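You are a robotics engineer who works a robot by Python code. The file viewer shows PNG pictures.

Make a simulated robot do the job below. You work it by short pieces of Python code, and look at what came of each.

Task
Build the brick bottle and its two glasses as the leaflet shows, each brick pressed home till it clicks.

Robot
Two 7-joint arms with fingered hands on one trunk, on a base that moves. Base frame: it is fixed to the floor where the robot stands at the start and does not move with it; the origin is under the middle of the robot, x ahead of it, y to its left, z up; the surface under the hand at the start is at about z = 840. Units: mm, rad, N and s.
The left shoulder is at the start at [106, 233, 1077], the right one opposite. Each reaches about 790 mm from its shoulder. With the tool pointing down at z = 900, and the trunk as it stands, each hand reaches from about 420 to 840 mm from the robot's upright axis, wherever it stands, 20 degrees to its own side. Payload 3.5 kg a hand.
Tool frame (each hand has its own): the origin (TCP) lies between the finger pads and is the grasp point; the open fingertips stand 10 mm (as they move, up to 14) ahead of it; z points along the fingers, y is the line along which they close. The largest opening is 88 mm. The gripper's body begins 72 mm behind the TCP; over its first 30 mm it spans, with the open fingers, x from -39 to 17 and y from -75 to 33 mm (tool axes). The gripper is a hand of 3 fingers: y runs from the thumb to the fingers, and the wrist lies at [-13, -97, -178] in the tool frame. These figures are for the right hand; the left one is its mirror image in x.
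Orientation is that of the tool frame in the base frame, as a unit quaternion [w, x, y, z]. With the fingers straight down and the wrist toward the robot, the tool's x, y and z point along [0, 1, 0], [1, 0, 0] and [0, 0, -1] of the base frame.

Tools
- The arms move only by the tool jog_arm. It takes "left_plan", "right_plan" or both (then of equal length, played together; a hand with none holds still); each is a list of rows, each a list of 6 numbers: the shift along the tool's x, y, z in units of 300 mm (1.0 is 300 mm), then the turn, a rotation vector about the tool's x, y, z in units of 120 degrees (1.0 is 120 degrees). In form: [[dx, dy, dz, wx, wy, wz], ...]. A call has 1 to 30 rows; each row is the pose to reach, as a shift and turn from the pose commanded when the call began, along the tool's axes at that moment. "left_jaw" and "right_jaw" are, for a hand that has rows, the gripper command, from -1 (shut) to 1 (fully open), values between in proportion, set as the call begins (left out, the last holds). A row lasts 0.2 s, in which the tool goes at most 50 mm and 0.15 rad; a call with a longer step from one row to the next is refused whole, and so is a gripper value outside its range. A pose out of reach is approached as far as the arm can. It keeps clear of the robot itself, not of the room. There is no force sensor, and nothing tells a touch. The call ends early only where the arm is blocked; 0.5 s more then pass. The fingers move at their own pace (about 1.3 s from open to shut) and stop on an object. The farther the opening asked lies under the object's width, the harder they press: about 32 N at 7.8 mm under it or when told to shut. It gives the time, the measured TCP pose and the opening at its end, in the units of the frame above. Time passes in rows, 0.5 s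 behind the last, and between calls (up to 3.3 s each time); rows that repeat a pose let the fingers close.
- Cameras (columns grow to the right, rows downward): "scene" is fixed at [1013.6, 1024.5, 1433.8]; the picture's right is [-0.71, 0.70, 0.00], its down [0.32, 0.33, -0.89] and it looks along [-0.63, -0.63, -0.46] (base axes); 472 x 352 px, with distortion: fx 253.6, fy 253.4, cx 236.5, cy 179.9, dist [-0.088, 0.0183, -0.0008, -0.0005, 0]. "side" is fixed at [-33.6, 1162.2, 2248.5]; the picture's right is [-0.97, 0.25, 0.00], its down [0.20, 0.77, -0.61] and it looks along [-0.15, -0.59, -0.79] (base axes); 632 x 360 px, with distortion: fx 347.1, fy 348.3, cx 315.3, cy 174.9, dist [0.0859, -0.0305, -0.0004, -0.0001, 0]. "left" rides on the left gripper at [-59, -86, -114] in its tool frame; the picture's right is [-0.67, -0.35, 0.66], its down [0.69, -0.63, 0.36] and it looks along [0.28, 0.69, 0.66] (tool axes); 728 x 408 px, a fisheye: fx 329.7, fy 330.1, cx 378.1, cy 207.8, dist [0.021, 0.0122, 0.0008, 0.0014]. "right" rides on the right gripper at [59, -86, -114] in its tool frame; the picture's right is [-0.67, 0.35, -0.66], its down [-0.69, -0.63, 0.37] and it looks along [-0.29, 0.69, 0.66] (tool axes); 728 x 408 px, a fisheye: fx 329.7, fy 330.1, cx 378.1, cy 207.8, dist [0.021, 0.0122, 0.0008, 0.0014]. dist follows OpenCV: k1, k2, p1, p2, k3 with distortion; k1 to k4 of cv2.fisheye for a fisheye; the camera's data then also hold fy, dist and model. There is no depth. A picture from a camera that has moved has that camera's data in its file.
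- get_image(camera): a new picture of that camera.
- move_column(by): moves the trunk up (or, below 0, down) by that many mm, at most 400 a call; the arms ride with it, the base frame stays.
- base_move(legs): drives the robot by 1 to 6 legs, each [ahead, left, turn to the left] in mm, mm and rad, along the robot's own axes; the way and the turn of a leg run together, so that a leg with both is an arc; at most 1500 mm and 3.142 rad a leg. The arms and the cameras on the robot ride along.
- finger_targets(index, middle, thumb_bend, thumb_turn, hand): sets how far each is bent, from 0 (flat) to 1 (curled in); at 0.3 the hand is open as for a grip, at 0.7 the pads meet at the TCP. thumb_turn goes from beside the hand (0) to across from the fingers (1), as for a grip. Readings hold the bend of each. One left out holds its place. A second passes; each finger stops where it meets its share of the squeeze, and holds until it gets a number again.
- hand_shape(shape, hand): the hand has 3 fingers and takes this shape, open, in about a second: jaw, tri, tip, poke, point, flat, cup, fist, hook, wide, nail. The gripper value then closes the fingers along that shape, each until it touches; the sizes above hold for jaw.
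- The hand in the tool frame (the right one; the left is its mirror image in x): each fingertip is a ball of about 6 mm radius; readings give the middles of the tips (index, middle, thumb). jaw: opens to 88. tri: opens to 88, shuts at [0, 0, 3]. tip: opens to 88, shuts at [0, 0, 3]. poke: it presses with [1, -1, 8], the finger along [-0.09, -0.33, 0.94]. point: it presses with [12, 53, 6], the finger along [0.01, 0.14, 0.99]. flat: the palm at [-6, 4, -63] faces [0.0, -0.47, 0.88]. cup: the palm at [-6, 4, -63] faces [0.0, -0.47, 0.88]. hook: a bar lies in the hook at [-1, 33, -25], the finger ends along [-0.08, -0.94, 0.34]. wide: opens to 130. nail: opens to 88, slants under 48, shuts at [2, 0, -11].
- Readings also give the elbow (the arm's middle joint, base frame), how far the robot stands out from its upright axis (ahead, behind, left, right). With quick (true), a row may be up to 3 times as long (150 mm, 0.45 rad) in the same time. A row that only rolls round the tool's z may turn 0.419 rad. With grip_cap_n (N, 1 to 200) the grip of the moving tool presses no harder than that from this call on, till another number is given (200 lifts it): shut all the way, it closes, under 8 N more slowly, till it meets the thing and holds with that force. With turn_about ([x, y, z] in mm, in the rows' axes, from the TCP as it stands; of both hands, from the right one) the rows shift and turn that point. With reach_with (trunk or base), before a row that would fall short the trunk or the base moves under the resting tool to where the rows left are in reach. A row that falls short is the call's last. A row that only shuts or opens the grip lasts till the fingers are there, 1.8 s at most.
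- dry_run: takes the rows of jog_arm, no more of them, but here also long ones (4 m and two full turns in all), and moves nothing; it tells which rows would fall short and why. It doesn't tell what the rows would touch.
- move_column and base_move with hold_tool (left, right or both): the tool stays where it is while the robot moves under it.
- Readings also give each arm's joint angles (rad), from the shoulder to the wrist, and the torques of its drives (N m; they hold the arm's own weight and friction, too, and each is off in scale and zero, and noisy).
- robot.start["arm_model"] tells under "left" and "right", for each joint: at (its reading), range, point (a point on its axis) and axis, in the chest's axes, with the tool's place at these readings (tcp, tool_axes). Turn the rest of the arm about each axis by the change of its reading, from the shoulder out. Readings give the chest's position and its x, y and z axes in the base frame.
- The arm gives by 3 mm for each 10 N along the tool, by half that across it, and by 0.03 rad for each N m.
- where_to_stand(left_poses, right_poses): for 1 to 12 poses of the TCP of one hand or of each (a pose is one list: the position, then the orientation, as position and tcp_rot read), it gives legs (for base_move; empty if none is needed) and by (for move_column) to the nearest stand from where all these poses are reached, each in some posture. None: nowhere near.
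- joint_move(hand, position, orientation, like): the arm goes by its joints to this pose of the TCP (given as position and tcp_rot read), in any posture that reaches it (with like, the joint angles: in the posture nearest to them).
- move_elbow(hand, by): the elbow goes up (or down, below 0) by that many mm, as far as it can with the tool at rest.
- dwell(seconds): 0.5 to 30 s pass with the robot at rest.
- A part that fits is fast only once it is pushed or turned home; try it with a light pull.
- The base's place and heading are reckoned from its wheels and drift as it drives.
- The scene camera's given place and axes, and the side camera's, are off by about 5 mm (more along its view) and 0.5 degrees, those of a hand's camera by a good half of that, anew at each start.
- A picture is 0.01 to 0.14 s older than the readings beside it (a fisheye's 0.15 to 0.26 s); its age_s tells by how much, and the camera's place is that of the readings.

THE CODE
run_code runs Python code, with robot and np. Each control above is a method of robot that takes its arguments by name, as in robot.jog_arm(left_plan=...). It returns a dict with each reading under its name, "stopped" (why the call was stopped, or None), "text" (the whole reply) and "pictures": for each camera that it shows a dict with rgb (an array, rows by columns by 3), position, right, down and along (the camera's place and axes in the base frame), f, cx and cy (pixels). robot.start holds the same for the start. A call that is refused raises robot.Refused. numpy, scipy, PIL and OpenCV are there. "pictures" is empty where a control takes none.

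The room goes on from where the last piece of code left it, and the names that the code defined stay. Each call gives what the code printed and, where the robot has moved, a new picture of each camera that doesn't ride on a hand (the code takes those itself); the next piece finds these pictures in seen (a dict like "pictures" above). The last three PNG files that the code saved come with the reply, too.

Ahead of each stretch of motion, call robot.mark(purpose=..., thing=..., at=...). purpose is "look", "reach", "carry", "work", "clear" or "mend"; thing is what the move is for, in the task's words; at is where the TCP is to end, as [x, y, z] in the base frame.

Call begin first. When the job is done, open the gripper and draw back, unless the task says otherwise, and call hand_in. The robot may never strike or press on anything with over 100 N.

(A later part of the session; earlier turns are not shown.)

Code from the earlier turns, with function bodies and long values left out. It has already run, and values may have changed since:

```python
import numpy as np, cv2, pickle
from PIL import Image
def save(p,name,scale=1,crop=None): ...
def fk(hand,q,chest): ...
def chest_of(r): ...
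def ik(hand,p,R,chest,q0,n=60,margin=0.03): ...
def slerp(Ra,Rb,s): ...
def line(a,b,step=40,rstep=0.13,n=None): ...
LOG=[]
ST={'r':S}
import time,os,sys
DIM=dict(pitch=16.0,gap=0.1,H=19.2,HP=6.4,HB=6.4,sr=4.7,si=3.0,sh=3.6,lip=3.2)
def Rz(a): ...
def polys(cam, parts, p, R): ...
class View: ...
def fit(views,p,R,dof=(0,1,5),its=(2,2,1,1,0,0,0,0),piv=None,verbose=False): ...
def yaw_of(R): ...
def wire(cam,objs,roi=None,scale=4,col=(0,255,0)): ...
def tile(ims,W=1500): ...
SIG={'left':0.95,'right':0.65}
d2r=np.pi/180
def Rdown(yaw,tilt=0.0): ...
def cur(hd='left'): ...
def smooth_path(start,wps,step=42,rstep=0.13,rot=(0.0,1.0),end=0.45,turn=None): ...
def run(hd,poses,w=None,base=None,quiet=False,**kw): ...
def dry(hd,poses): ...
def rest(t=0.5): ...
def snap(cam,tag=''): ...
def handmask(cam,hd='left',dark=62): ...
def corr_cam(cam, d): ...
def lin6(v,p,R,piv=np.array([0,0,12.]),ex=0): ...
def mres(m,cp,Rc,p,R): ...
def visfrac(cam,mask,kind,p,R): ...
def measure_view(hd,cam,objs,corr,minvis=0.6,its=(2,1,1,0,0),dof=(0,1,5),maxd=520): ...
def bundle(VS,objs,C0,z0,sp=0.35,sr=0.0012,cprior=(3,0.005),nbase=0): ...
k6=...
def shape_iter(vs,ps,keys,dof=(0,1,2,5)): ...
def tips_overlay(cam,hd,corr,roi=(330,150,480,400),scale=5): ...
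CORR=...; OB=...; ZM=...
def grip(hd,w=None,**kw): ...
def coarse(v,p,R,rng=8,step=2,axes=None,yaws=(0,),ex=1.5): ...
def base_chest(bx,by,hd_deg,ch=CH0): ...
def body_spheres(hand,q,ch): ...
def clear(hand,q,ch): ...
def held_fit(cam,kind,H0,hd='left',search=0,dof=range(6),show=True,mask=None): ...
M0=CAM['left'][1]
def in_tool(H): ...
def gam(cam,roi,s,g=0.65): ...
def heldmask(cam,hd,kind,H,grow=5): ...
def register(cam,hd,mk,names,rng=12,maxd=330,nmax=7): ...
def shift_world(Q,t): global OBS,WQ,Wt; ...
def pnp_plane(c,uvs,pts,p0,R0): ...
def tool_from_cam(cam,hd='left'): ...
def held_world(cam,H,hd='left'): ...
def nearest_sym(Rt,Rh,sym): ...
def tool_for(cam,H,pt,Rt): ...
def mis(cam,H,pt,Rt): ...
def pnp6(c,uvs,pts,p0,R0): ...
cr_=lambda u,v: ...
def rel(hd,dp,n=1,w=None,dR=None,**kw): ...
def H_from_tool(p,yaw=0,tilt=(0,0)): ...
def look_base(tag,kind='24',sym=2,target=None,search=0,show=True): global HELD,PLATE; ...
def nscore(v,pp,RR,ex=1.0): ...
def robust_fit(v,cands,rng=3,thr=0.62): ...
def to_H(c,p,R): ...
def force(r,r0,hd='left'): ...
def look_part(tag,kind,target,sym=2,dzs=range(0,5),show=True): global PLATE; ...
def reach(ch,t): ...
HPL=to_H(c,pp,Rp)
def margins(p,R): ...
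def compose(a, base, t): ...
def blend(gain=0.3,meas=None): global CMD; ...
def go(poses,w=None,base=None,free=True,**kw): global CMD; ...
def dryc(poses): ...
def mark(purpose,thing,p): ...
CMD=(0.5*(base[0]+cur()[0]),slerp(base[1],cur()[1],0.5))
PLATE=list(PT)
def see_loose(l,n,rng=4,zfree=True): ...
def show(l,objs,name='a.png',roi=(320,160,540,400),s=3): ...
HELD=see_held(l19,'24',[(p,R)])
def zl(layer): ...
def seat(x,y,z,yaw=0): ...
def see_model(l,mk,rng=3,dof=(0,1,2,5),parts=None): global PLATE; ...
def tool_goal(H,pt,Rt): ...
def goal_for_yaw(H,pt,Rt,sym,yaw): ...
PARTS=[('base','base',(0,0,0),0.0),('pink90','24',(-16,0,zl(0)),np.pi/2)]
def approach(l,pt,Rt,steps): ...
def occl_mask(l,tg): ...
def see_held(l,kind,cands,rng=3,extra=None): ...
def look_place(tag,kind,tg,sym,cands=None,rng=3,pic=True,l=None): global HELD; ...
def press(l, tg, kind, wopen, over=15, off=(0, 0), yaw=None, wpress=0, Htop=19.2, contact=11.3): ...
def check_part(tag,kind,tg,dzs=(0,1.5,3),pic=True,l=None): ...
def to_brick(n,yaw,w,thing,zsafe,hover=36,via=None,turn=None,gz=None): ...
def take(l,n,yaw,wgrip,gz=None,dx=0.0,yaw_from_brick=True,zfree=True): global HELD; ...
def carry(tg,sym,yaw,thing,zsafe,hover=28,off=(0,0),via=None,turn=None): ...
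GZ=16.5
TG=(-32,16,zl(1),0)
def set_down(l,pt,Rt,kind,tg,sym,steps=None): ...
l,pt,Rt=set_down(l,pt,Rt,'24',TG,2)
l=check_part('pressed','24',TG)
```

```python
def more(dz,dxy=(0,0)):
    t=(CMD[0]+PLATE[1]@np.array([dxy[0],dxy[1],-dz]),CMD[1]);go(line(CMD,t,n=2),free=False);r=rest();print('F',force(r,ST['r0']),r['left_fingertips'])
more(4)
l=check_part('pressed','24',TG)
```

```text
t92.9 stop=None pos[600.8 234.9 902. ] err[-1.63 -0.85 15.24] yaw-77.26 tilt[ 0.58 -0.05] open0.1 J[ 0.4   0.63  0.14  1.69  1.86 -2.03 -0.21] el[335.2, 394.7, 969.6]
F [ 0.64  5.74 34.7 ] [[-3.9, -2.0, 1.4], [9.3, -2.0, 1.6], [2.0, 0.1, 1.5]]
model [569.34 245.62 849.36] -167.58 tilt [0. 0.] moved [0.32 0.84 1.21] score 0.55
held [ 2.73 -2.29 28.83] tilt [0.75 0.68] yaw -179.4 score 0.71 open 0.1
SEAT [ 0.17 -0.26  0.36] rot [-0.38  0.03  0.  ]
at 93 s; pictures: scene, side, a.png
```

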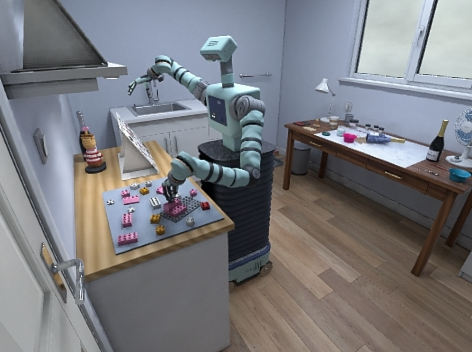

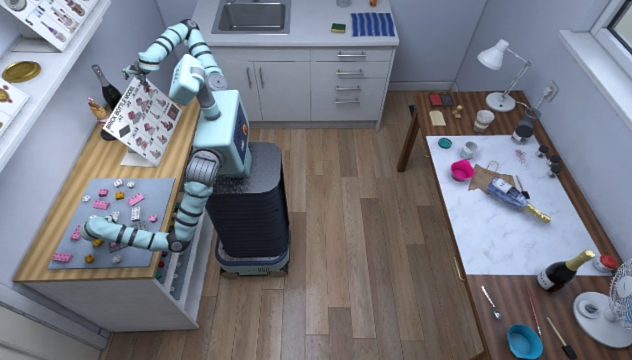

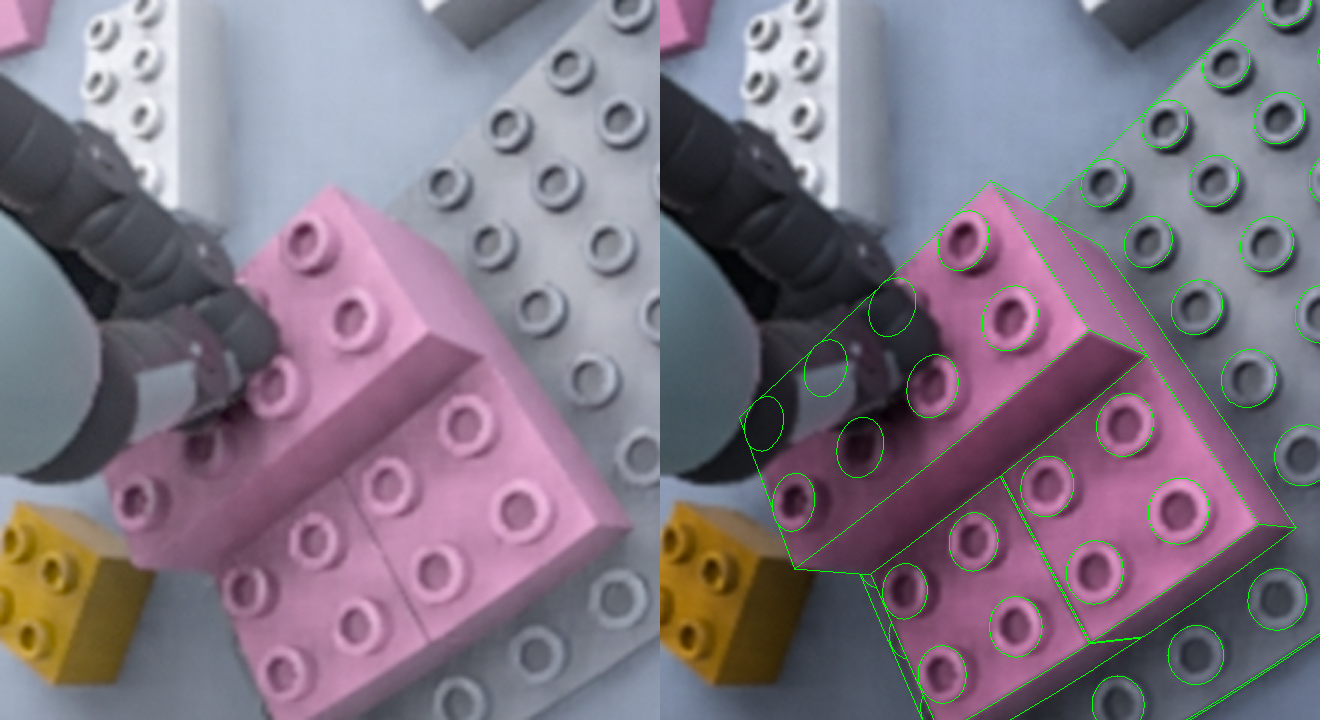

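```python
PARTS.append(('pink0','24',(-32,16,zl(1)),0.0))
def test(n,yaw,turn=None,zs=940):
    p=OB[n][1];c0=CMD
    path=smooth_path(c0,[np.array([c0[0][0],c0[0][1],zs]),np.array([p[0],p[1],zs]),(p+[0,0,GZ],Rdown(yaw*d2r))],step=45,rstep=0.2,rot=(0.08,0.8),turn=turn)
    q=np.array(ST['r']['left_joint angles']);ch=chest_of(ST['r'])
    for a in path: q,e,er=ik('left',*a,ch,q,n=30)
    print(n,yaw,len(path),dryc(path)[:200],'| ik',round(e,1),q,'elbow',fk('left',q,ch)[2][3])
test('G',75);test('G',-105);test('K',20.5);test('K',-69.5);test('L',-24);test('E',-23);test('D',65);test('D',-115);test('H',-149.4);test('F',0)
```

```text
G 75 16 every row is in reach | ik 0.0 [ 0.7  -0.11  0.08  1.39  0.26 -2.57  2.46] elbow [342.89 161.55 957.73]
G -105 6 every row is in reach | ik 0.0 [ 0.71  0.46 -0.04  1.22  1.88 -2.17 -0.61] elbow [398.03 312.26 992.81]
K 20.5 12 every row is in reach | ik 0.0 [ 0.84 -0.05 -0.46  1.24  0.41 -2.05  1.89] elbow [368.59 147.2  984.08]
K -69.5 10 every row is in reach | ik 0.0 [ 0.79  0.15 -0.28  1.29  1.14 -1.56 -0.04] elbow [388.92 212.44 980.03]
L -24 7 every row is in reach | ik 0.0 [-0.15  0.43  0.33  2.25  1.21 -1.73  0.37] elbow [153.8  402.95 923.88]
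E -23 8 every row is in reach | ik 0.1 [ 0.94  0.56  0.13  0.64  0.99 -1.2  -0.18] elbow [ 444.32  316.22 1059.15]
D 65 15 every row is in reach | ik 0.1 [ 1.11  0.2  -0.04  0.6   0.24 -1.88  2.11] elbow [ 447.92  192.95 1064.47]
D -115 7 left hand would fall short: row 5, 6, 7 (row 5: the arm is stretched; short by 28.0 mm and 0.087 rad; the last pose is in reach with the trunk moved by -200.0 mm; with reach_with the robot looks for a | ik 147.5 [ 1.2   0.2   1.17  0.43  0.69 -2.42 -1.24] elbow [ 460.28  213.94 1082.33]
H -149.4 9 every row is in reach | ik 0.0 [ 0.81  0.37 -0.37  1.26  2.29 -2.56 -0.67] elbow [410.59 266.98 998.97]
F 0 9 every row is in reach | ik 0.0 [ 0.25  0.43 -0.33  2.16  0.71 -2.02  1.42] elbow [270.86 350.38 919.91]
at 93 s; pictures: scene, side
```

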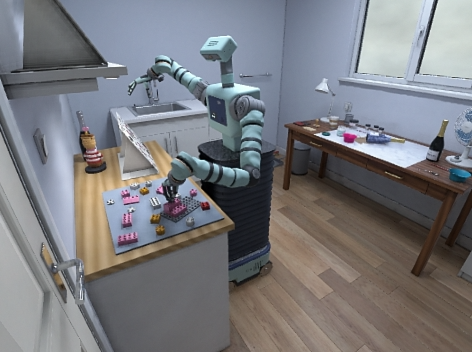

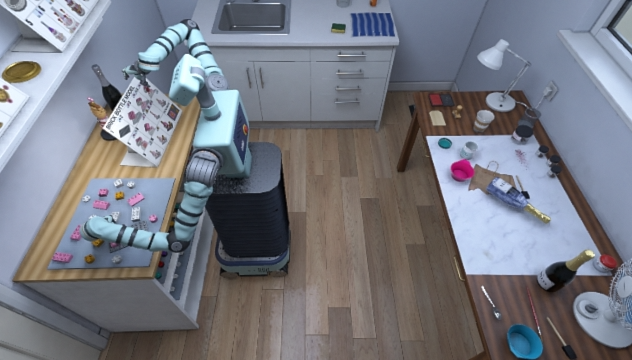

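```python
l=to_brick('G',-105,78,'white 2x4 brick for step 3',925)
l=take(l,'G',-105,57)
TG=(-32,-16,zl(1),0)
if carry(TG,2,12.4,'white 2x4 brick, step 3',945,hover=29,off=(0,-3)):
    l,pt,Rt=look_place('hov','24',TG,2);r0=ST['r']
```

```text
6 every row is in reach
t96.1 stop=None pos[632.8 144.1 899. ] err[-0.29 -0.13 -0.78] yaw-104.82 tilt[0.01 0.11] open77.7 J[ 0.72  0.53 -0.07  1.35  2.   -2.22 -0.45] el[406.9, 329.9, 1004.5]
G seen at [629.49 143.13 846.78] 75.1 diff [-3.6  -1.1  -0.51] score 0.34
t97.6 stop=None pos[628.7 143.1 863.1] err[ 0.67  0.41 -0.18] yaw-105.17 tilt[0.03 0.23] open77.7 J[ 0.68  0.48 -0.06  1.3   1.91 -2.17 -0.56] el[395.9, 320.3, 988.3]
t 98.7 open 57.8 tips [[-4.7, 33.4, 4.0], [8.8, 33.6, 3.3], [-1.0, -33.5, 2.7]] bend [0.45, 0.45, 0.43, 0.99] pos [629.2, 144.1, 864.3] None
held [ 1.53  0.24 17.62] tilt [-0.21  0.02] yaw -89.6 score 0.62 open 54.5
18 every row is in reach goal [596.59 269.57 919.44] 12.8 [ 0.07 -0.2 ]
t103.3 stop=None pos[595.9 270.2 918.5] err[-0.69  0.63 -0.94] yaw12.66 tilt[ 0.2 -0.3] open55.1 J[ 0.26  0.56  0.04  2.15  0.98 -2.15  1.42] el[293.6, 391.1, 944.1]
model [571.54 243.04 851.98] -167.53 tilt [0. 0.] moved [ 2.2  -2.57  2.62] score 0.99
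held [ 1.7  -1.14 18.8 ] tilt [0.87 0.4 ] yaw -89.4 score 0.67 open 55.1
MIS (plate axes) [ 2.77 -6.45 24.91] rot [ 1.35 -0.16 -0.38]
at 104 s; pictures: scene, side, b.png, a.png
```

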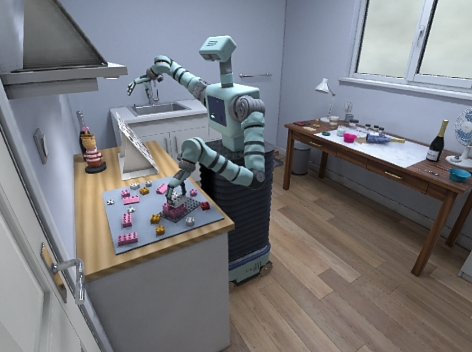

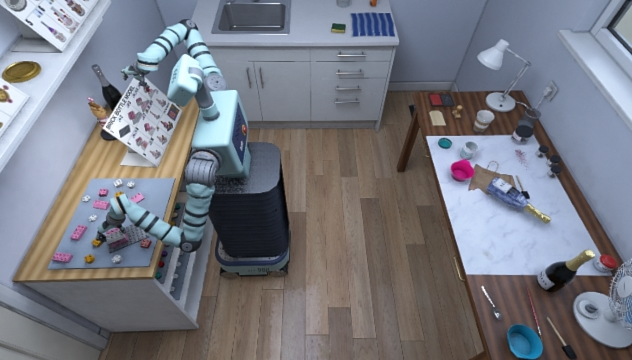

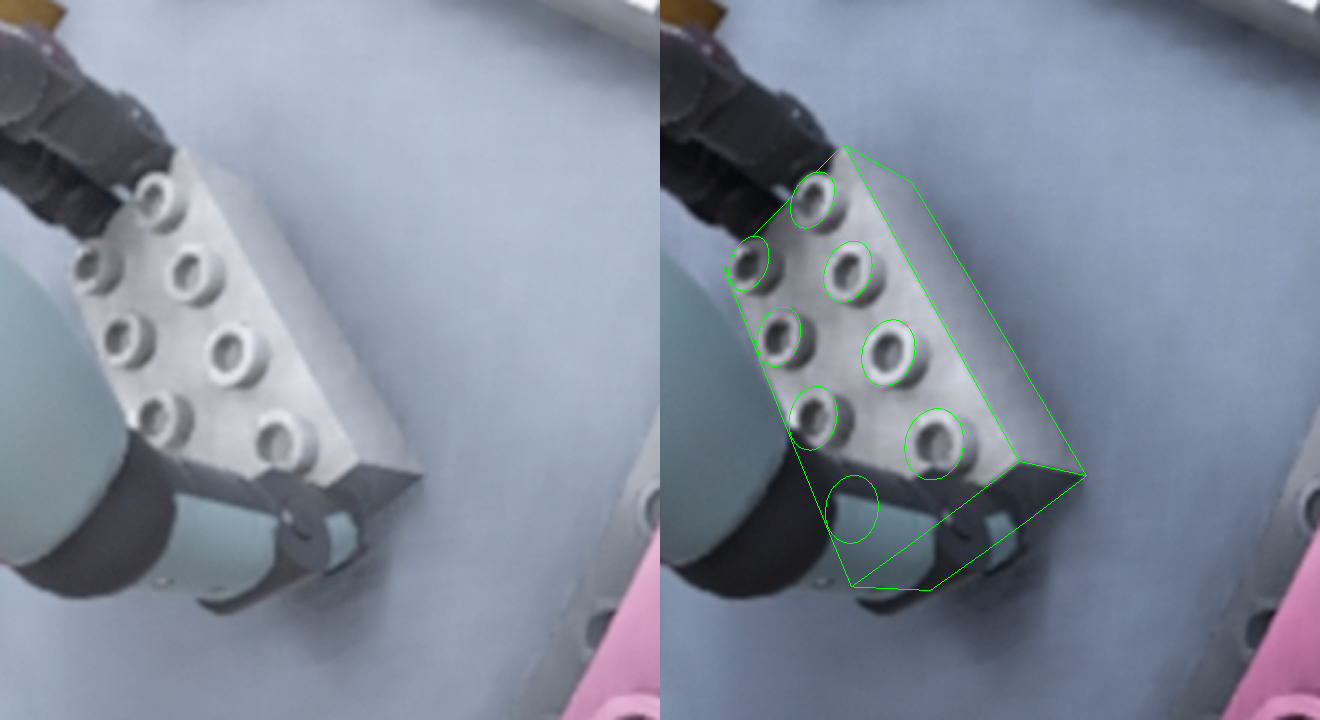

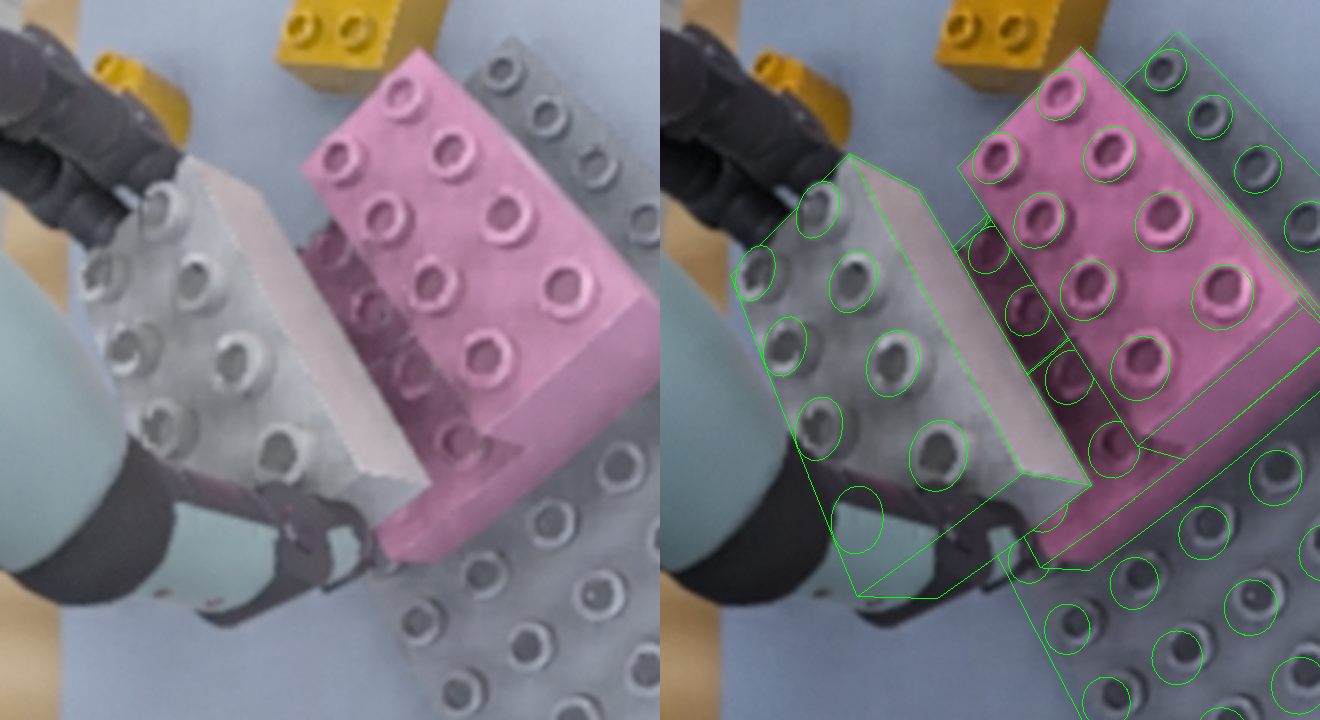

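```python
tags=[(i,p['tag']) for i,(c_,p) in enumerate(LOG)];print(tags[-22:])
byt=lambda t,k=-1:[p for c_,p in LOG if p['tag']==t][k]
t0=time.time()
OBc={n:OB[n] for n in OB}
VS2=[dict(hd='left',cam=byt(t,k)) for t,k in [('overB',-1),('overA',-1),('overG',-1),('hov1',-1),('hov',-1),('hov',-2),('overpatch',-1),('carryplate',-1),('gripG',-1)]]
def meas2(cam):
    c=corr_cam(cam,CORR['left']);mk=handmask(cam);out={}
    if cam['tag'] in('overpatch','carryplate'): mk=heldmask(cam,'left','base',HPL)
    elif cam['tag'] in('hov1','hov','gripG'):
        m=np.ones((408,728),np.uint8);cv2.circle(m,(410,275),75,0,-1);mk=mk*m
    if cam['tag'] not in('overpatch','carryplate'):
        m=np.zeros((408,728),np.uint8)
        for uv,nm in polys(c,PARTS,*PLATE): cv2.fillPoly(m,[np.round(uv).astype(np.int32)],1)
        mk=mk*(1-cv2.dilate(m,np.ones((9,9),np.uint8)))
    for n,(parts,p,R) in OBc.items():
        if np.linalg.norm(p-c['position'])>330 or visfrac(c,mk,parts[0][1],p,R)<0.8: continue
        v=View(c,parts,mk,SIG['left']);p1,R1=coarse(v,p,R,4,2);p1,R1,inf=fit([v],p1,R1,(0,1,5),(1,1,0,0))
        if inf is None or nscore(v,p1,R1,0)>0.7: continue
        m=lin6(v,p1,R1)
        if m: out[n]=m
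    return out
for v_ in VS2: v_['m']=meas2(v_['cam']);print(v_['cam']['tag'],list(v_['m']),round(time.time()-t0))
```

```text
[(16, 'abovepress'), (17, 'press2'), (18, 'press3'), (19, 'regrip'), (20, 'lifted'), (21, 'carryplate'), (22, 'overpatch'), (23, 'overB'), (24, 'gripB'), (25, 'hov1'), (26, 'hov2'), (27, 'set'), (28, 'pressed'), (29, 'overA'), (30, 'gripA'), (31, 'hov'), (32, 'set'), (33, 'pressed'), (34, 'pressed'), (35, 'overG'), (36, 'gripG'), (37, 'hov')]
overB ['H', 'M', 'R'] 4
overA [] 4
overG ['F', 'H', 'Q', 'R'] 9
hov1 ['F', 'Q'] 13
hov ['D', 'N', 'T'] 16
hov ['F', 'N', 'Q'] 21
overpatch ['D', 'F', 'T'] 27
carryplate ['D', 'N', 'O'] 30
gripG ['F', 'H', 'Q', 'R', 'T'] 37
at 104 s; pictures: none, as the robot has not moved
```

```python
VS3=[v_ for v_ in VS2 if len(v_['m'])>=2]
C2,Z2,OB2,E,sd_,rms=bundle(VS3,OBc,CORR,ZM,sp=0.8,sr=0.0015,cprior=(4,0.008))
print('old',CORR['left']*k6,'new',C2['left']*k6,'z',Z2,rms);print(E*k6);print(sd_[:6]*k6)
for n in OB2: print(n,OB2[n][1]-OB[n][1],round(yaw_of(OB2[n][2]),1))
print('tool shift of camera',M0@(C2['left'][:3]-CORR['left'][:3]))
```

```text
old [ 1.41 -4.48  4.9  -6.54 -0.1   4.71] new [ 1.24 -3.72  3.68 -9.01 -2.04  4.19] z 847.3687780960441 1.6783179084175595
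[[ 1.09 -0.91 -1.99 -4.85 -2.51 -1.24]
 [-0.28  0.83 -0.45  1.84 -0.25  0.4 ]
 [-0.52  1.61  0.12  1.31  0.32 -0.37]
 [-0.26  0.06  0.27 -0.83 -1.33  0.95]
 [-0.29  1.55 -0.21 -0.4   0.26  0.26]
 [ 0.34  0.62 -0.17  1.92  1.19  0.18]
 [-0.07  0.03  1.53 -2.07  1.65  0.02]
 [-0.31  0.91 -0.16  0.39 -0.03 -0.21]]
[2.84 1.63 2.85 2.34 1.42 2.28]
D [-1.31  0.26  0.09] 65.2
E [0. 0. 0.] -23.3
F [-1.93  0.06  0.09] 89.8
H [-1.92 -0.87  0.09] 31.3
I [0. 0. 0.] -26.4
J [0. 0. 0.] -7.7
K [0. 0. 0.] 20.4
L [0. 0. 0.] -24.1
M [-2.13 -0.44  0.09] 3.7
N [-1.67  0.25  0.09] 48.5
O [-2.29  0.45  0.09] 17.6
Q [-1.84  0.07  0.09] 24.9
R [-1.79 -0.68  0.09] -9.8
S [0. 0. 0.] 48.6
T [-1.41  0.01  0.09] 41.7
U [0. 0. 0.] 23.0
tool shift of camera [ 0.29 -1.26 -0.65]
at 104 s; pictures: none, as the robot has not moved
```

```python
lib17 = r'''
def see_model(l,mk,rng=4.5,dof=(0,1,2,5),parts=None):
    global PLATE
    parts=parts or PARTS
    c=corr_cam(l,CORR['left']);v=View(c,parts,mk,SIG['left']);p0,R0=PLATE
    topz=max(a[2][2] for a in parts);piv=np.array([-20,0,topz*0.6+4])
    e3=p0+R0@piv-c['position'];e3/=np.linalg.norm(e3);e1=np.cross(e3,[0,0,1.]);e1/=np.linalg.norm(e1);e2=np.cross(e3,e1)
    best=None
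    for dd in (0,4,-4,8):
        p,R=coarse(v,p0+dd*e3,R0,rng,2.25,axes=[e1,e2],ex=1.5)
        p=min([p+k*e3 for k in(-5,-2.5,0,2.5,5)],key=lambda a:nscore(v,a,R,1.0))
        p,R,inf=fit([v],p,R,(0,1,2,5),(2,1,1,0),piv=piv)
        for k in range(4):
            p,R,inf=fit([v],p,R,dof,(0,0),piv=piv)
            if np.linalg.norm(inf['last'][:3])<0.06: break
        s=float(nscore(v,p,R,0))
        if best is None or s<best[0]: best=(s,p,R)
        if s<0.68: break
    s,p,R=best;ST['mscore']=s
    print('model',p,round(yaw_of(R),2),'tilt',np.degrees(R[:2,2]),'moved',p-PLATE[0],'score',round(s,2));PLATE=[p,R]
'''
open('lib17.py','w').write(lib17); exec(lib17)
PLATE=[np.array([568.3,244.3,848.5]),Rz(-167.6*d2r)]
t0=time.time();l,pt,Rt=look_place('hov','24',TG,2,l=l);print(time.time()-t0)
```

```text
model [573.28 242.2  849.87] -166.14 tilt [0. 0.] moved [ 4.98 -2.1   1.37] score 0.68
held [ 1.68 -1.12 18.81] tilt [0.93 0.35] yaw -89.4 score 0.66 open 55.1
MIS (plate axes) [ 3.69 -6.94 27.02] rot [ 1.41 -0.12 -1.76]
86.09647488594055
at 104 s; pictures: a.png
```

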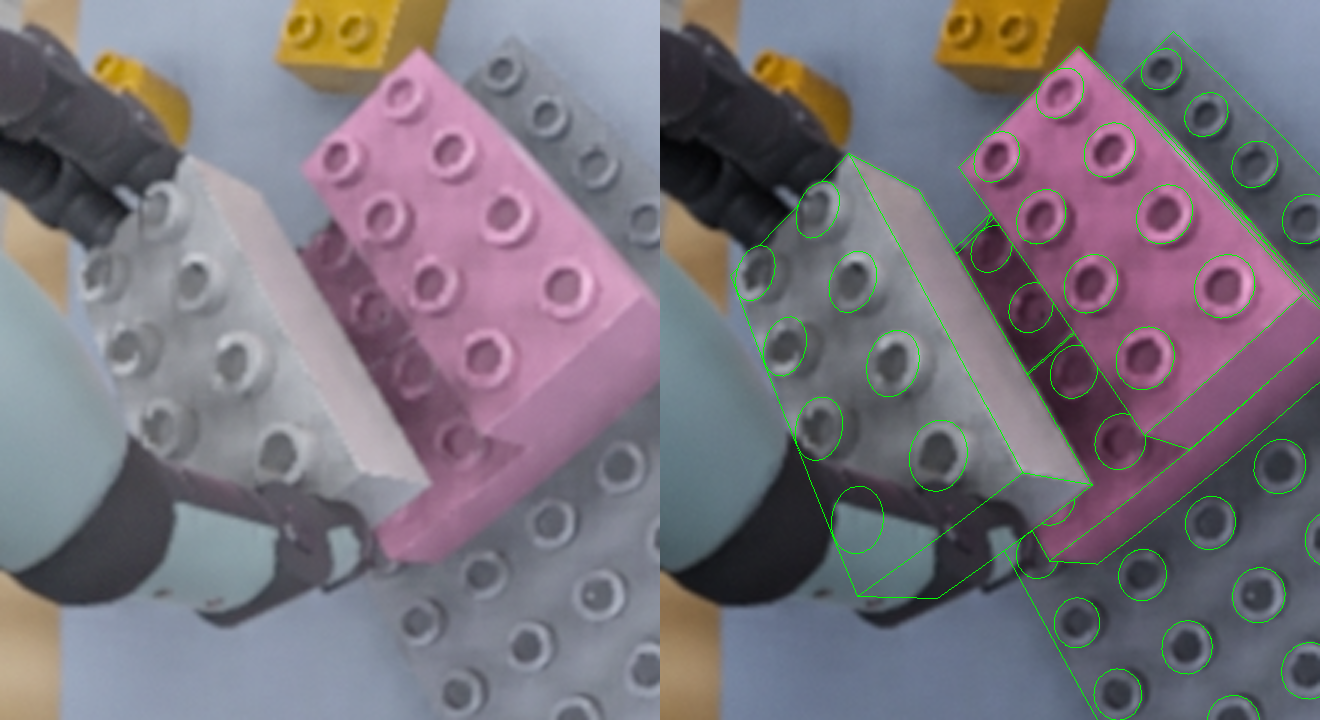

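```python
keep=list(PLATE);old=[np.array([568.5,244.5,848.3]),Rz(-167.6*d2r)]
ims=[]
for cam in [byt('overG'),byt('gripG')]:
    c=corr_cam(cam,CORR['left']);ims.append(wire(c,[(PARTS,*old)]+[OB[n] for n in 'FQ'],(480,130,728,408),3))
c=corr_cam(l,CORR['left']);ims.append(wire(c,[(PARTS,*keep)]+[OB[n] for n in 'FNDT'],(330,0,728,408),3))
save(tile(ims,1500),'a.png')
for cam in [byt('pressed'),byt('overG'),byt('gripG'),l]:
    c=corr_cam(cam,CORR['left']);mk=handmask(cam)
    if cam is l: mk=heldmask(l,'left','24',HELD)
    v=View(c,PARTS,mk,SIG['left']);p,R=coarse(v,*(keep if cam is l else old),4,2);p,R,inf=fit([v],p,R,(0,1,5),(2,1,1,0,0));p,R,inf=fit([v],p,R,(0,1,2,5),(0,0,0,0))
    v=View(c,OB['F'][0],mk,SIG['left']);pf,Rf=coarse(v,*OB['F'][1:],4,2);pf,Rf,inf2=fit([v],pf,Rf,(0,1,5),(1,1,0,0));pf,Rf,inf2=fit([v],pf,Rf,(0,1,2,5),(0,0,0,0))
    print(cam['tag'],'plate',p,round(yaw_of(R),2),inf['rms'],'F',pf,round(yaw_of(Rf),2),inf2 and inf2['rms'],'diff',p-pf)
```

```text
pressed plate [569.34 245.6  849.32] -167.58 [18.4] F [540.38 143.79 846.79] 89.86 [16.7] diff [ 28.95 101.81   2.52]
overG plate [570.67 242.56 848.88] -166.16 [20.9] F [538.2  142.86 846.73] 89.73 [15.1] diff [32.47 99.71  2.16]
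gripG plate [570.67 242.61 849.17] -166.23 [21.1] F [538.   142.95 846.98] 89.66 [16.4] diff [32.67 99.66  2.2 ]
hov plate [573.31 242.23 849.78] -166.13 [15.4] F [540.74 142.73 847.42] 89.67 [20.0] diff [32.57 99.5   2.35]
at 104 s; pictures: none, as the robot has not moved
```

```python
DIM['HB']=6.4;PLATE=[keep[0]-[0,0,2.4],keep[1]]
PARTS=[PARTS[0]]+[(a[0],a[1],(a[2][0],a[2][1],a[2][2]+2.4),a[3]) for a in PARTS[1:]]
TG=(-32,-16,zl(1),0);pt,Rt=seat(*TG);Rt=nearest_sym(Rt,held_world(l,HELD)[1],2)
path,base=approach(l,pt,Rt,[(0,-3,25),(0,-2,14),(0,-1.2,6.5)])
go(path,base=base);rest()
t0=time.time();l,pt,Rt=look_place('hov2','24',TG,2);print(time.time()-t0)
```

```text
t104.8 stop=None pos[600.5 264.6 900. ] err[-1.19 -0.3   1.39] yaw14.54 tilt[0.02 1.15] open55.1 J[ 0.26  0.55 -0.02  2.1   0.87 -2.1   1.44] el[288.6, 385.6, 940.2]
model [574.51 244.29 846.25] -166.26 tilt [0. 0.] moved [ 1.24  2.08 -1.22] score 0.68
held [ 2.02 -1.15 18.75] tilt [-0.46  0.46] yaw -89.5 score 0.61 open 55.1
MIS (plate axes) [ 1.07 -0.16  7.74] rot [-1.49  0.03  0.35]
84.77997493743896
at 105 s; pictures: scene, side, a.png
```

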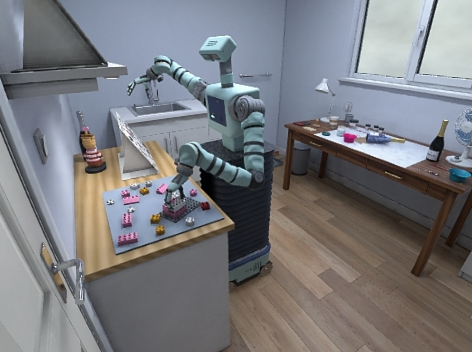

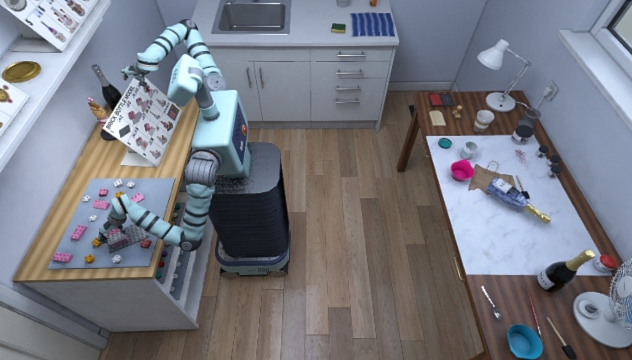

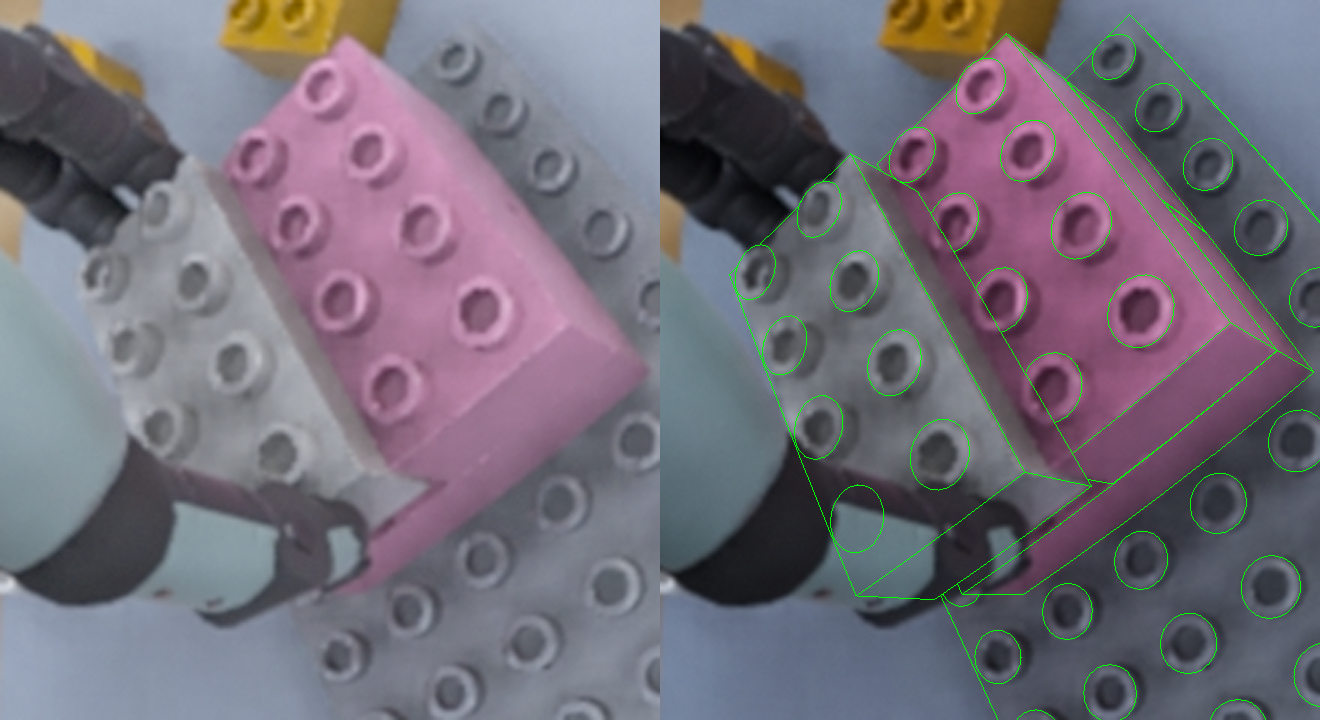

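```python
lib17=lib17.replace('s<0.68','s<0.8');exec(lib17);open('lib17.py','w').write(lib17)
Rt_half=slerp(Rt,held_world(l,HELD)[1],0.4)
l,pt,Rt=set_down(l,pt,Rt_half,'24',TG,2,[(0,-0.2,6.5),(0,-0.2,5),(0,-0.1,3.2),(0,0,1.2)])
def aligned(tol=0.9,rt=1.6): m=ST['mis'];return np.abs(m[0][:2]).max()<tol and abs(m[1][2])<rt and m[0][2]<4.6
if aligned():
    mark('work','press the white 2x4 brick home',CMD[0])
    r=press(l,TG,'24',74,over=18,wpress=20);l=check_part('pressed','24',TG)
```

```text
t106.3 stop=None pos[601.7 265.  893.2] err[-1.57 -0.67  1.15] yaw14.54 tilt[0.05 0.25] open55.2 J[ 0.25  0.55 -0.03  2.09  0.86 -2.06  1.42] el[285.8, 389.4, 940.2]
F [-0.02 -0.25  1.28]
model [573.18 243.97 846.5 ] -165.97 tilt [0. 0.] moved [-1.33 -0.32  0.25] score 0.66
held [ 1.56 -0.64 17.25] tilt [ 1.17 -0.23] yaw -89.3 score 0.59 open 55.2
MIS (plate axes) [-0.53 -0.19  3.04] rot [ 0.85  0.44 -0.02]
t108.0 stop=None pos[600.3 264.4 912.6] err[-1.2  -1.6  -0.25] yaw14.54 tilt[-0.25  0.05] open73.8 J[ 0.28  0.54  0.02  2.11  0.94 -2.17  1.45] el[298.3, 382.0, 944.6]
t111.3 stop=None pos[601.9 263.2 901.8] err[ 0.4  -2.8  13.95] yaw14.63 tilt[0.48 0.06] open21.4 J[ 0.26  0.55 -0.01  2.09  0.88 -2.08  1.42] el[292.5, 385.0, 941.2]
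F [-2.21  2.09 31.41] tips [[-4.9, 14.6, 1.6], [8.5, 15.3, 1.9], [0.6, -14.3, 1.8]]
model [573.11 244.05 846.32] -166.13 tilt [0. 0.] moved [-0.07  0.08 -0.18] score 0.68
held [ 1.92 -0.9  30.  ] tilt [0.52 0.92] yaw -89.0 score 0.79 open 21.4
SEAT [0.08 0.56 0.06] rot [ 0.45 -0.36 -0.32]
at 111 s; pictures: scene, side, a.png
```

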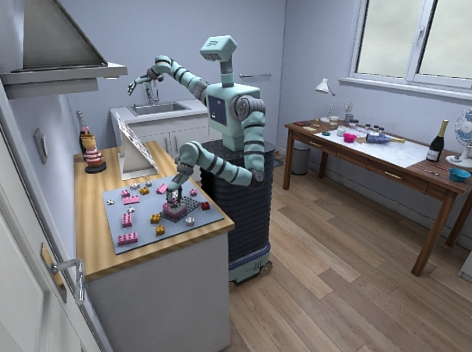

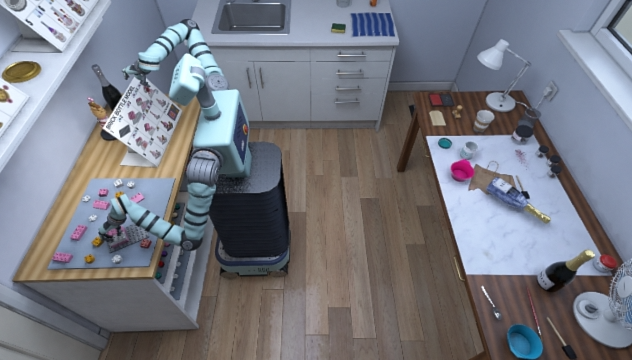

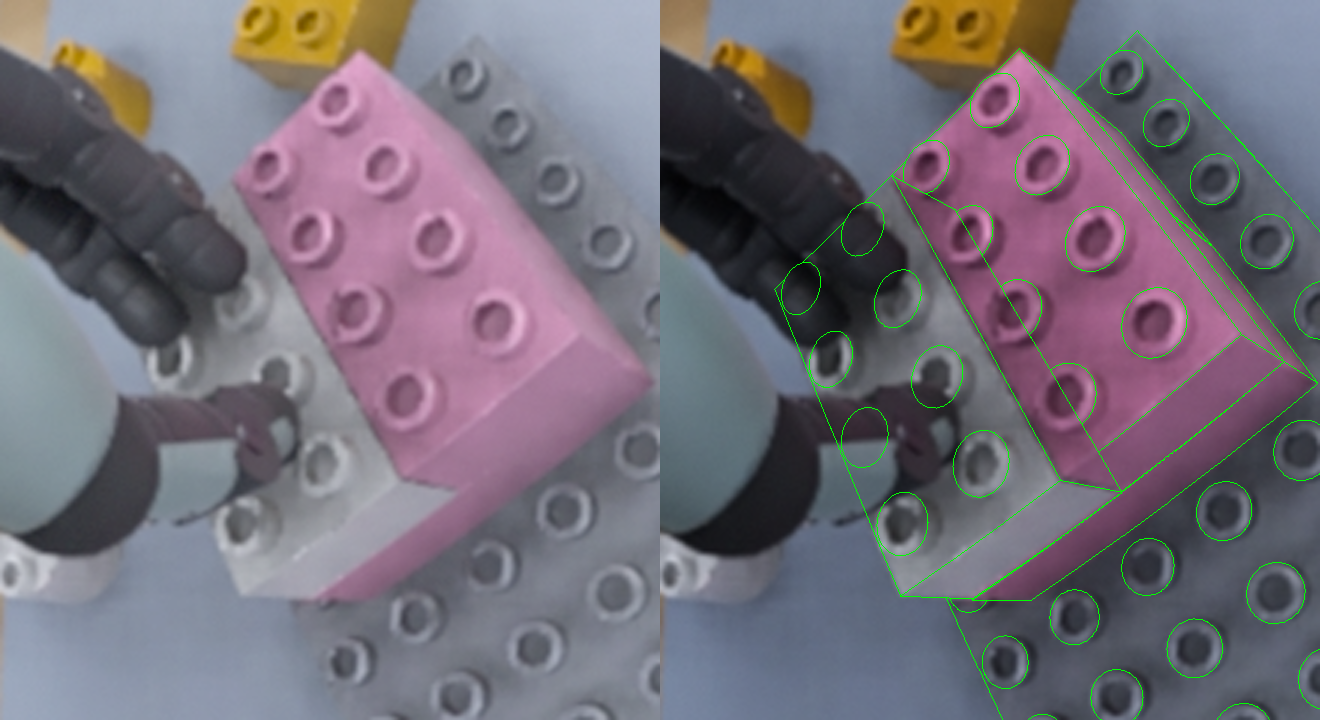

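```python
PARTS.append(('white0','24',(-32,-16,zl(1)),0.0))
l=to_brick('K',-69.6,48,'white 2x2 brick for step 4',930)
l=take(l,'K',-69.6,26)
TG=(-48,-16,zl(2),0)
if carry(TG,4,-76,'white 2x2 brick, step 4',945,hover=12):
    l,pt,Rt=look_place('hov','22',TG,4)
```

```text
14 every row is in reach
t115.5 stop=None pos[631.6 -59.6 898.2] err[ 0.81 -2.19 -1.58] yaw-69.49 tilt[ 0.04 -0.23] open46.3 J[ 0.85  0.27 -0.4   1.4   1.26 -1.59  0.13] el[412.2, 235.8, 995.9]
K seen at [628.89 -59.35 847.12] 20.5 diff [-1.91 -1.94 -0.17] score 0.36
t117.7 stop=None pos[626.5 -58.3 864.6] err[-1.45  2.26  0.98] yaw-69.49 tilt[ 0.02 -0.11] open46.3 J[ 0.8   0.25 -0.42  1.37  1.21 -1.5   0.06] el[399.9, 237.6, 984.3]
t 119.0 open 26.3 tips [[-3.8, 18.2, 3.3], [9.9, 18.7, 3.0], [0.2, -21.2, 2.1]] bend [0.59, 0.59, 0.56, 1.0] pos [626.5, -58.3, 864.5] None
held [ 2.09 -2.17 17.18] tilt [-1.8  0.6] yaw 0.8 score 0.49 open 27.1
11 every row is in reach goal [614.88 268.77 920.63] -75.4 [-1.59 -1.03]
t122.9 stop=None pos[615.5 269.5 923.6] err[0.62 0.73 2.97] yaw-75.28 tilt[-1.59 -1.13] open26.3 J[ 0.42  0.81  0.1   1.61  2.   -1.95 -0.22] el[341.6, 433.0, 1005.7]
model [572.73 241.19 847.2 ] -165.73 tilt [0. 0.] moved [-0.38 -2.86  0.89] score 0.44
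held [ 1.59 -3.03 16.77] tilt [-0.73  1.39] yaw 0.6 score 0.46 open 27.6
MIS (plate axes) [-1.06 -1.84 14.55] rot [-0.63 -1.09  0.01]
at 123 s; pictures: scene, side, b.png, a.png
```

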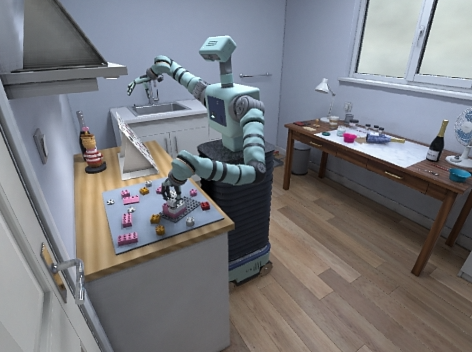

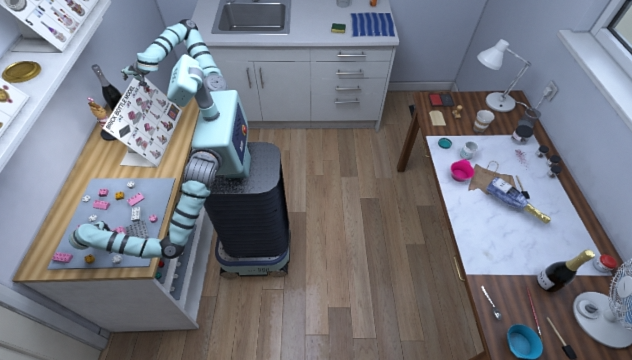

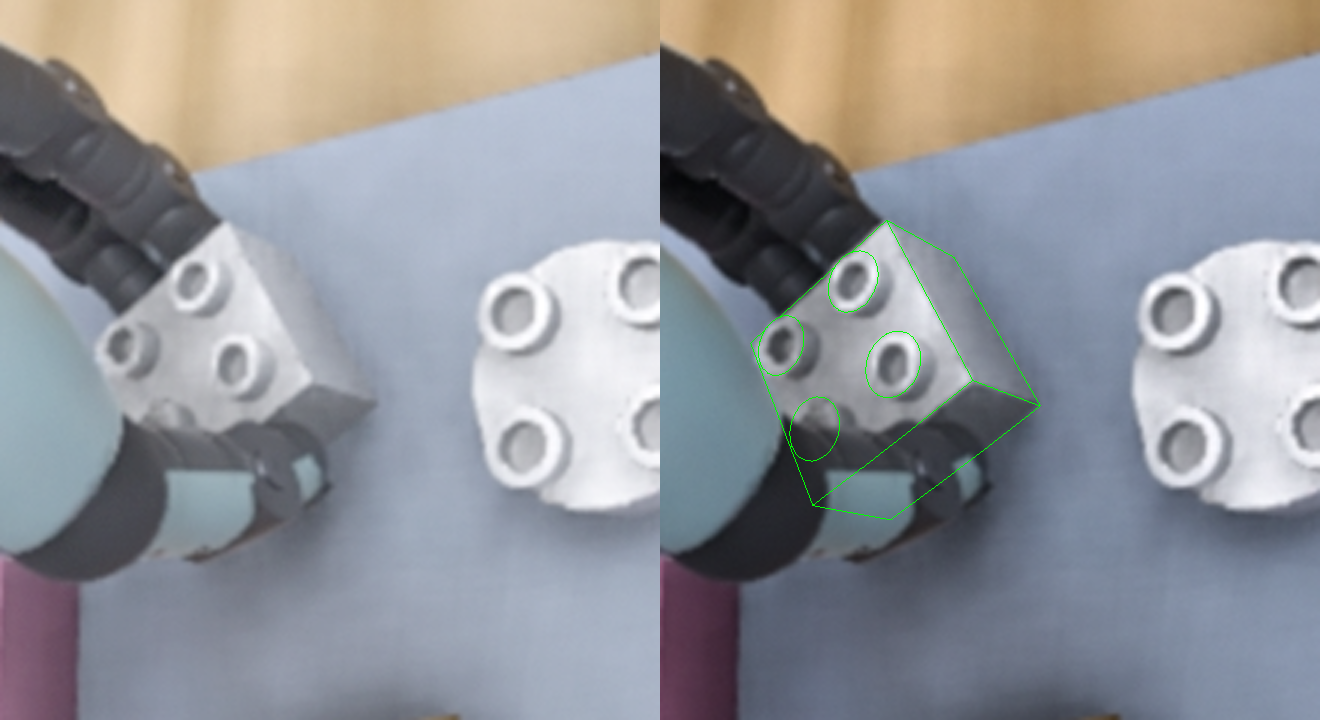

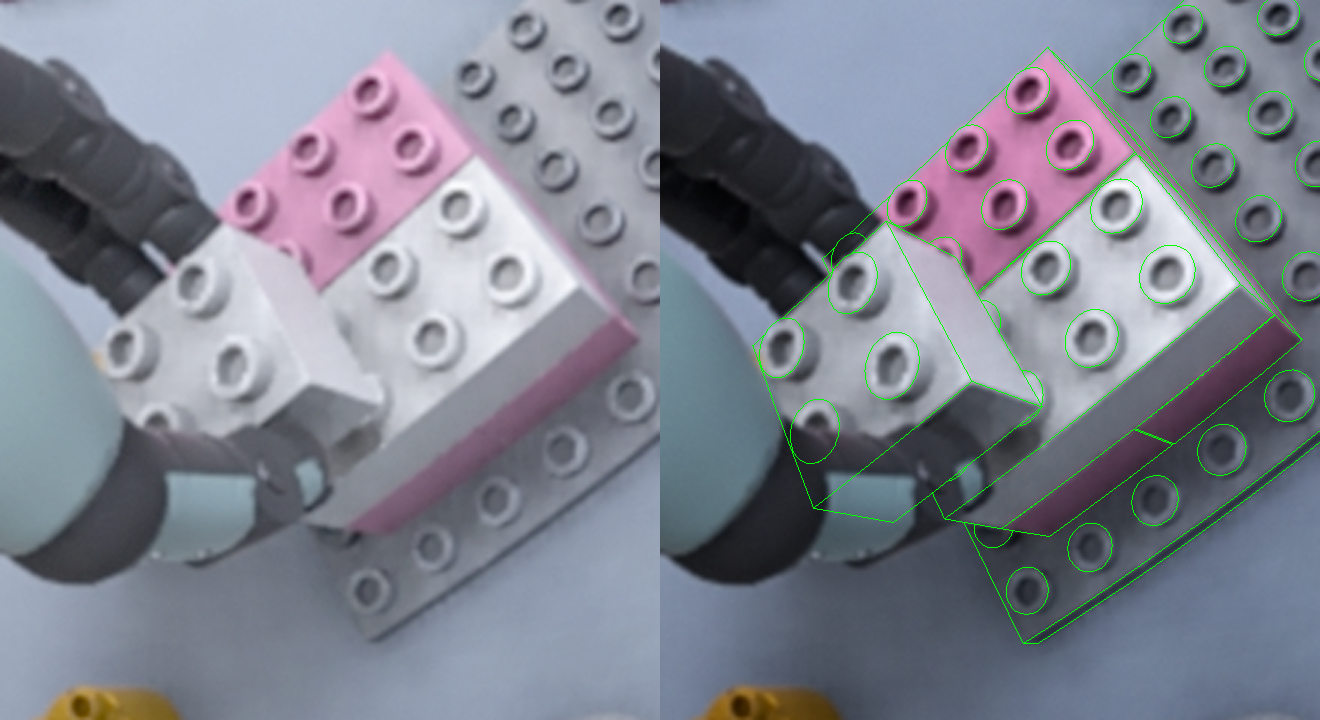

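```python
l,pt,Rt=set_down(l,pt,Rt,'22',TG,4,[(0,0,9),(0,0,6),(0,0,3.7),(0,0,1.5)])
save(Image.open('a.png').convert('RGB').__array__(),'c.png')
if aligned():
    mark('work','press the white 2x2 brick home',CMD[0])
    r=press(l,TG,'22',42,over=15,wpress=0);l=check_part('pressed','22',TG)
```

```text
t124.7 stop=None pos[613.9 267.4 909.9] err[-0.75  1.76 -0.71] yaw-75.40 tilt[-0.52 -1.34] open27.6 J[ 0.4   0.76  0.13  1.61  1.95 -1.95 -0.26] el[335.5, 429.6, 993.6]
F [0.06 0.82 3.22]
model [573.85 243.14 846.79] -165.67 tilt [0. 0.] moved [ 1.12  1.95 -0.42] score 0.43
held [ 2.15 -2.95 14.36] tilt [-2.86  1.92] yaw 0.4 score 0.52 open 25.2
MIS (plate axes) [-0.39 -0.11  3.44] rot [-0.63  1.97  0.23]
Traceback (most recent call last):
  File "code75", line 3, in <module>
    save(Image.open('a.png').convert('RGB').__array__(),'c.png')
         ^^^^^^^^^^^^^^^^^^^^^^^^^^^^^^^^^^^^^^^^^^^^
AttributeError: 'Image' object has no attribute '__array__'
at 125 s; pictures: scene, side, a.png
```

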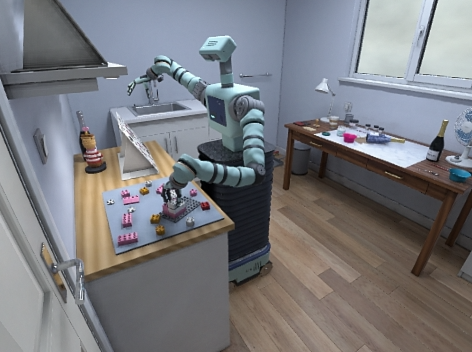

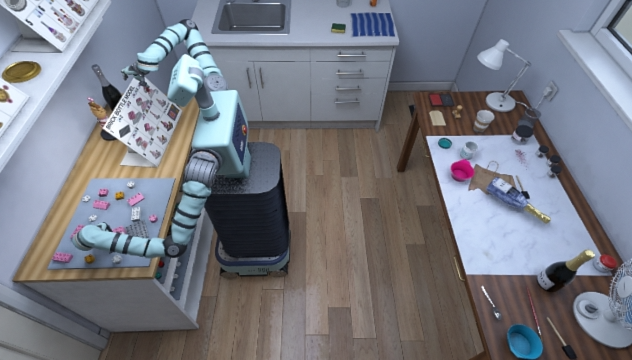

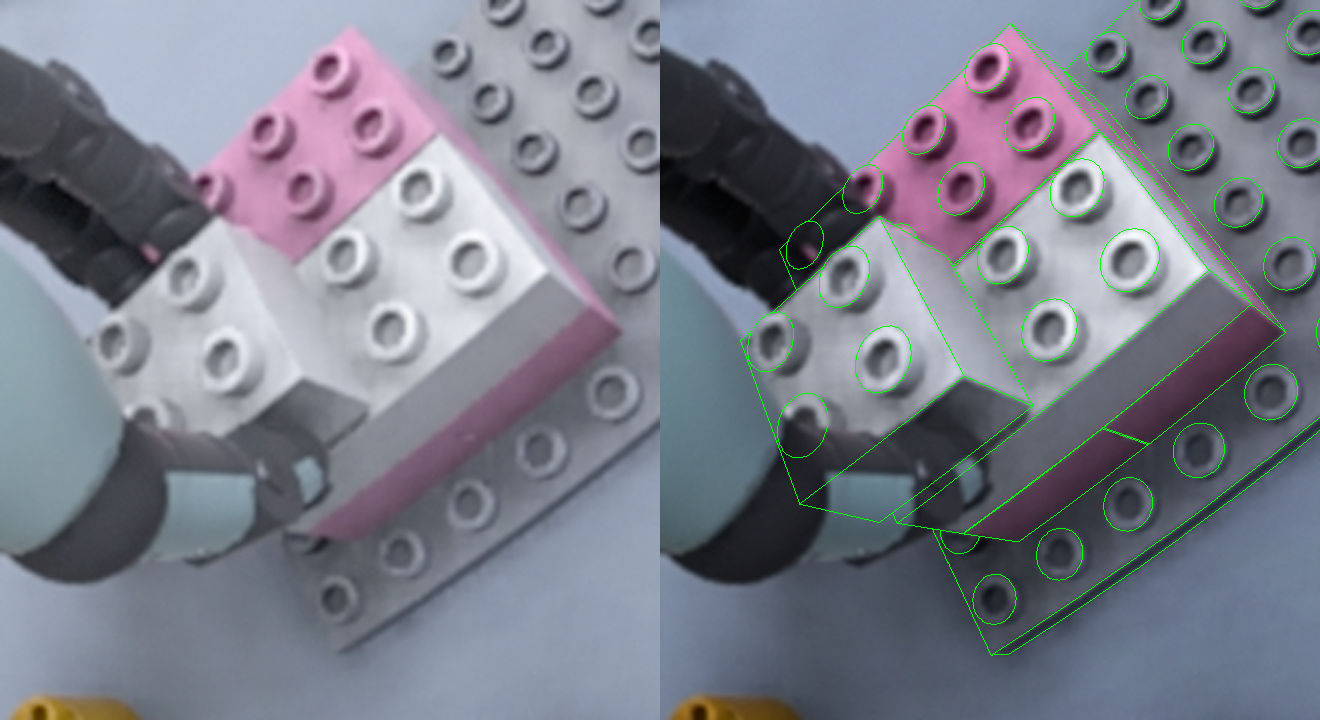

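```python
mark('work','press the white 2x2 brick home',CMD[0])
r=press(l,TG,'22',42,over=15,wpress=0);l=check_part('pressed','22',TG)
```

```text
t126.5 stop=None pos[614.5 269.3 929.7] err[-0.65 -0.06 -2.64] yaw-75.41 tilt[-0.11 -0.01] open40.9 J[ 0.41  0.81  0.11  1.66  1.98 -1.96 -0.2 ] el[338.6, 435.5, 1005.5]
t130.0 stop=None pos[613.  269.3 920.5] err[-2.15 -0.06 10.16] yaw-75.30 tilt[ 0.84 -0.24] open0.0 J[ 0.4   0.78  0.12  1.64  1.95 -1.94 -0.25] el[336.4, 433.9, 1000.8]
F [ 0.73  3.22 26.03] tips [[-4.9, -2.6, 1.8], [8.8, -3.1, 1.9], [1.3, 0.0, 0.4]]
model [573.41 242.59 847.3 ] -165.48 tilt [0. 0.] moved [-0.44 -0.55  0.52] score 0.46
held [ 3.87 -0.37 30.79] tilt [ 0.46 -1.37] yaw 179.8 score 0.91 open 0.0
SEAT [-1.46  1.6  -1.46] rot [1.88 0.27 0.64]
at 130 s; pictures: scene, side, a.png
```

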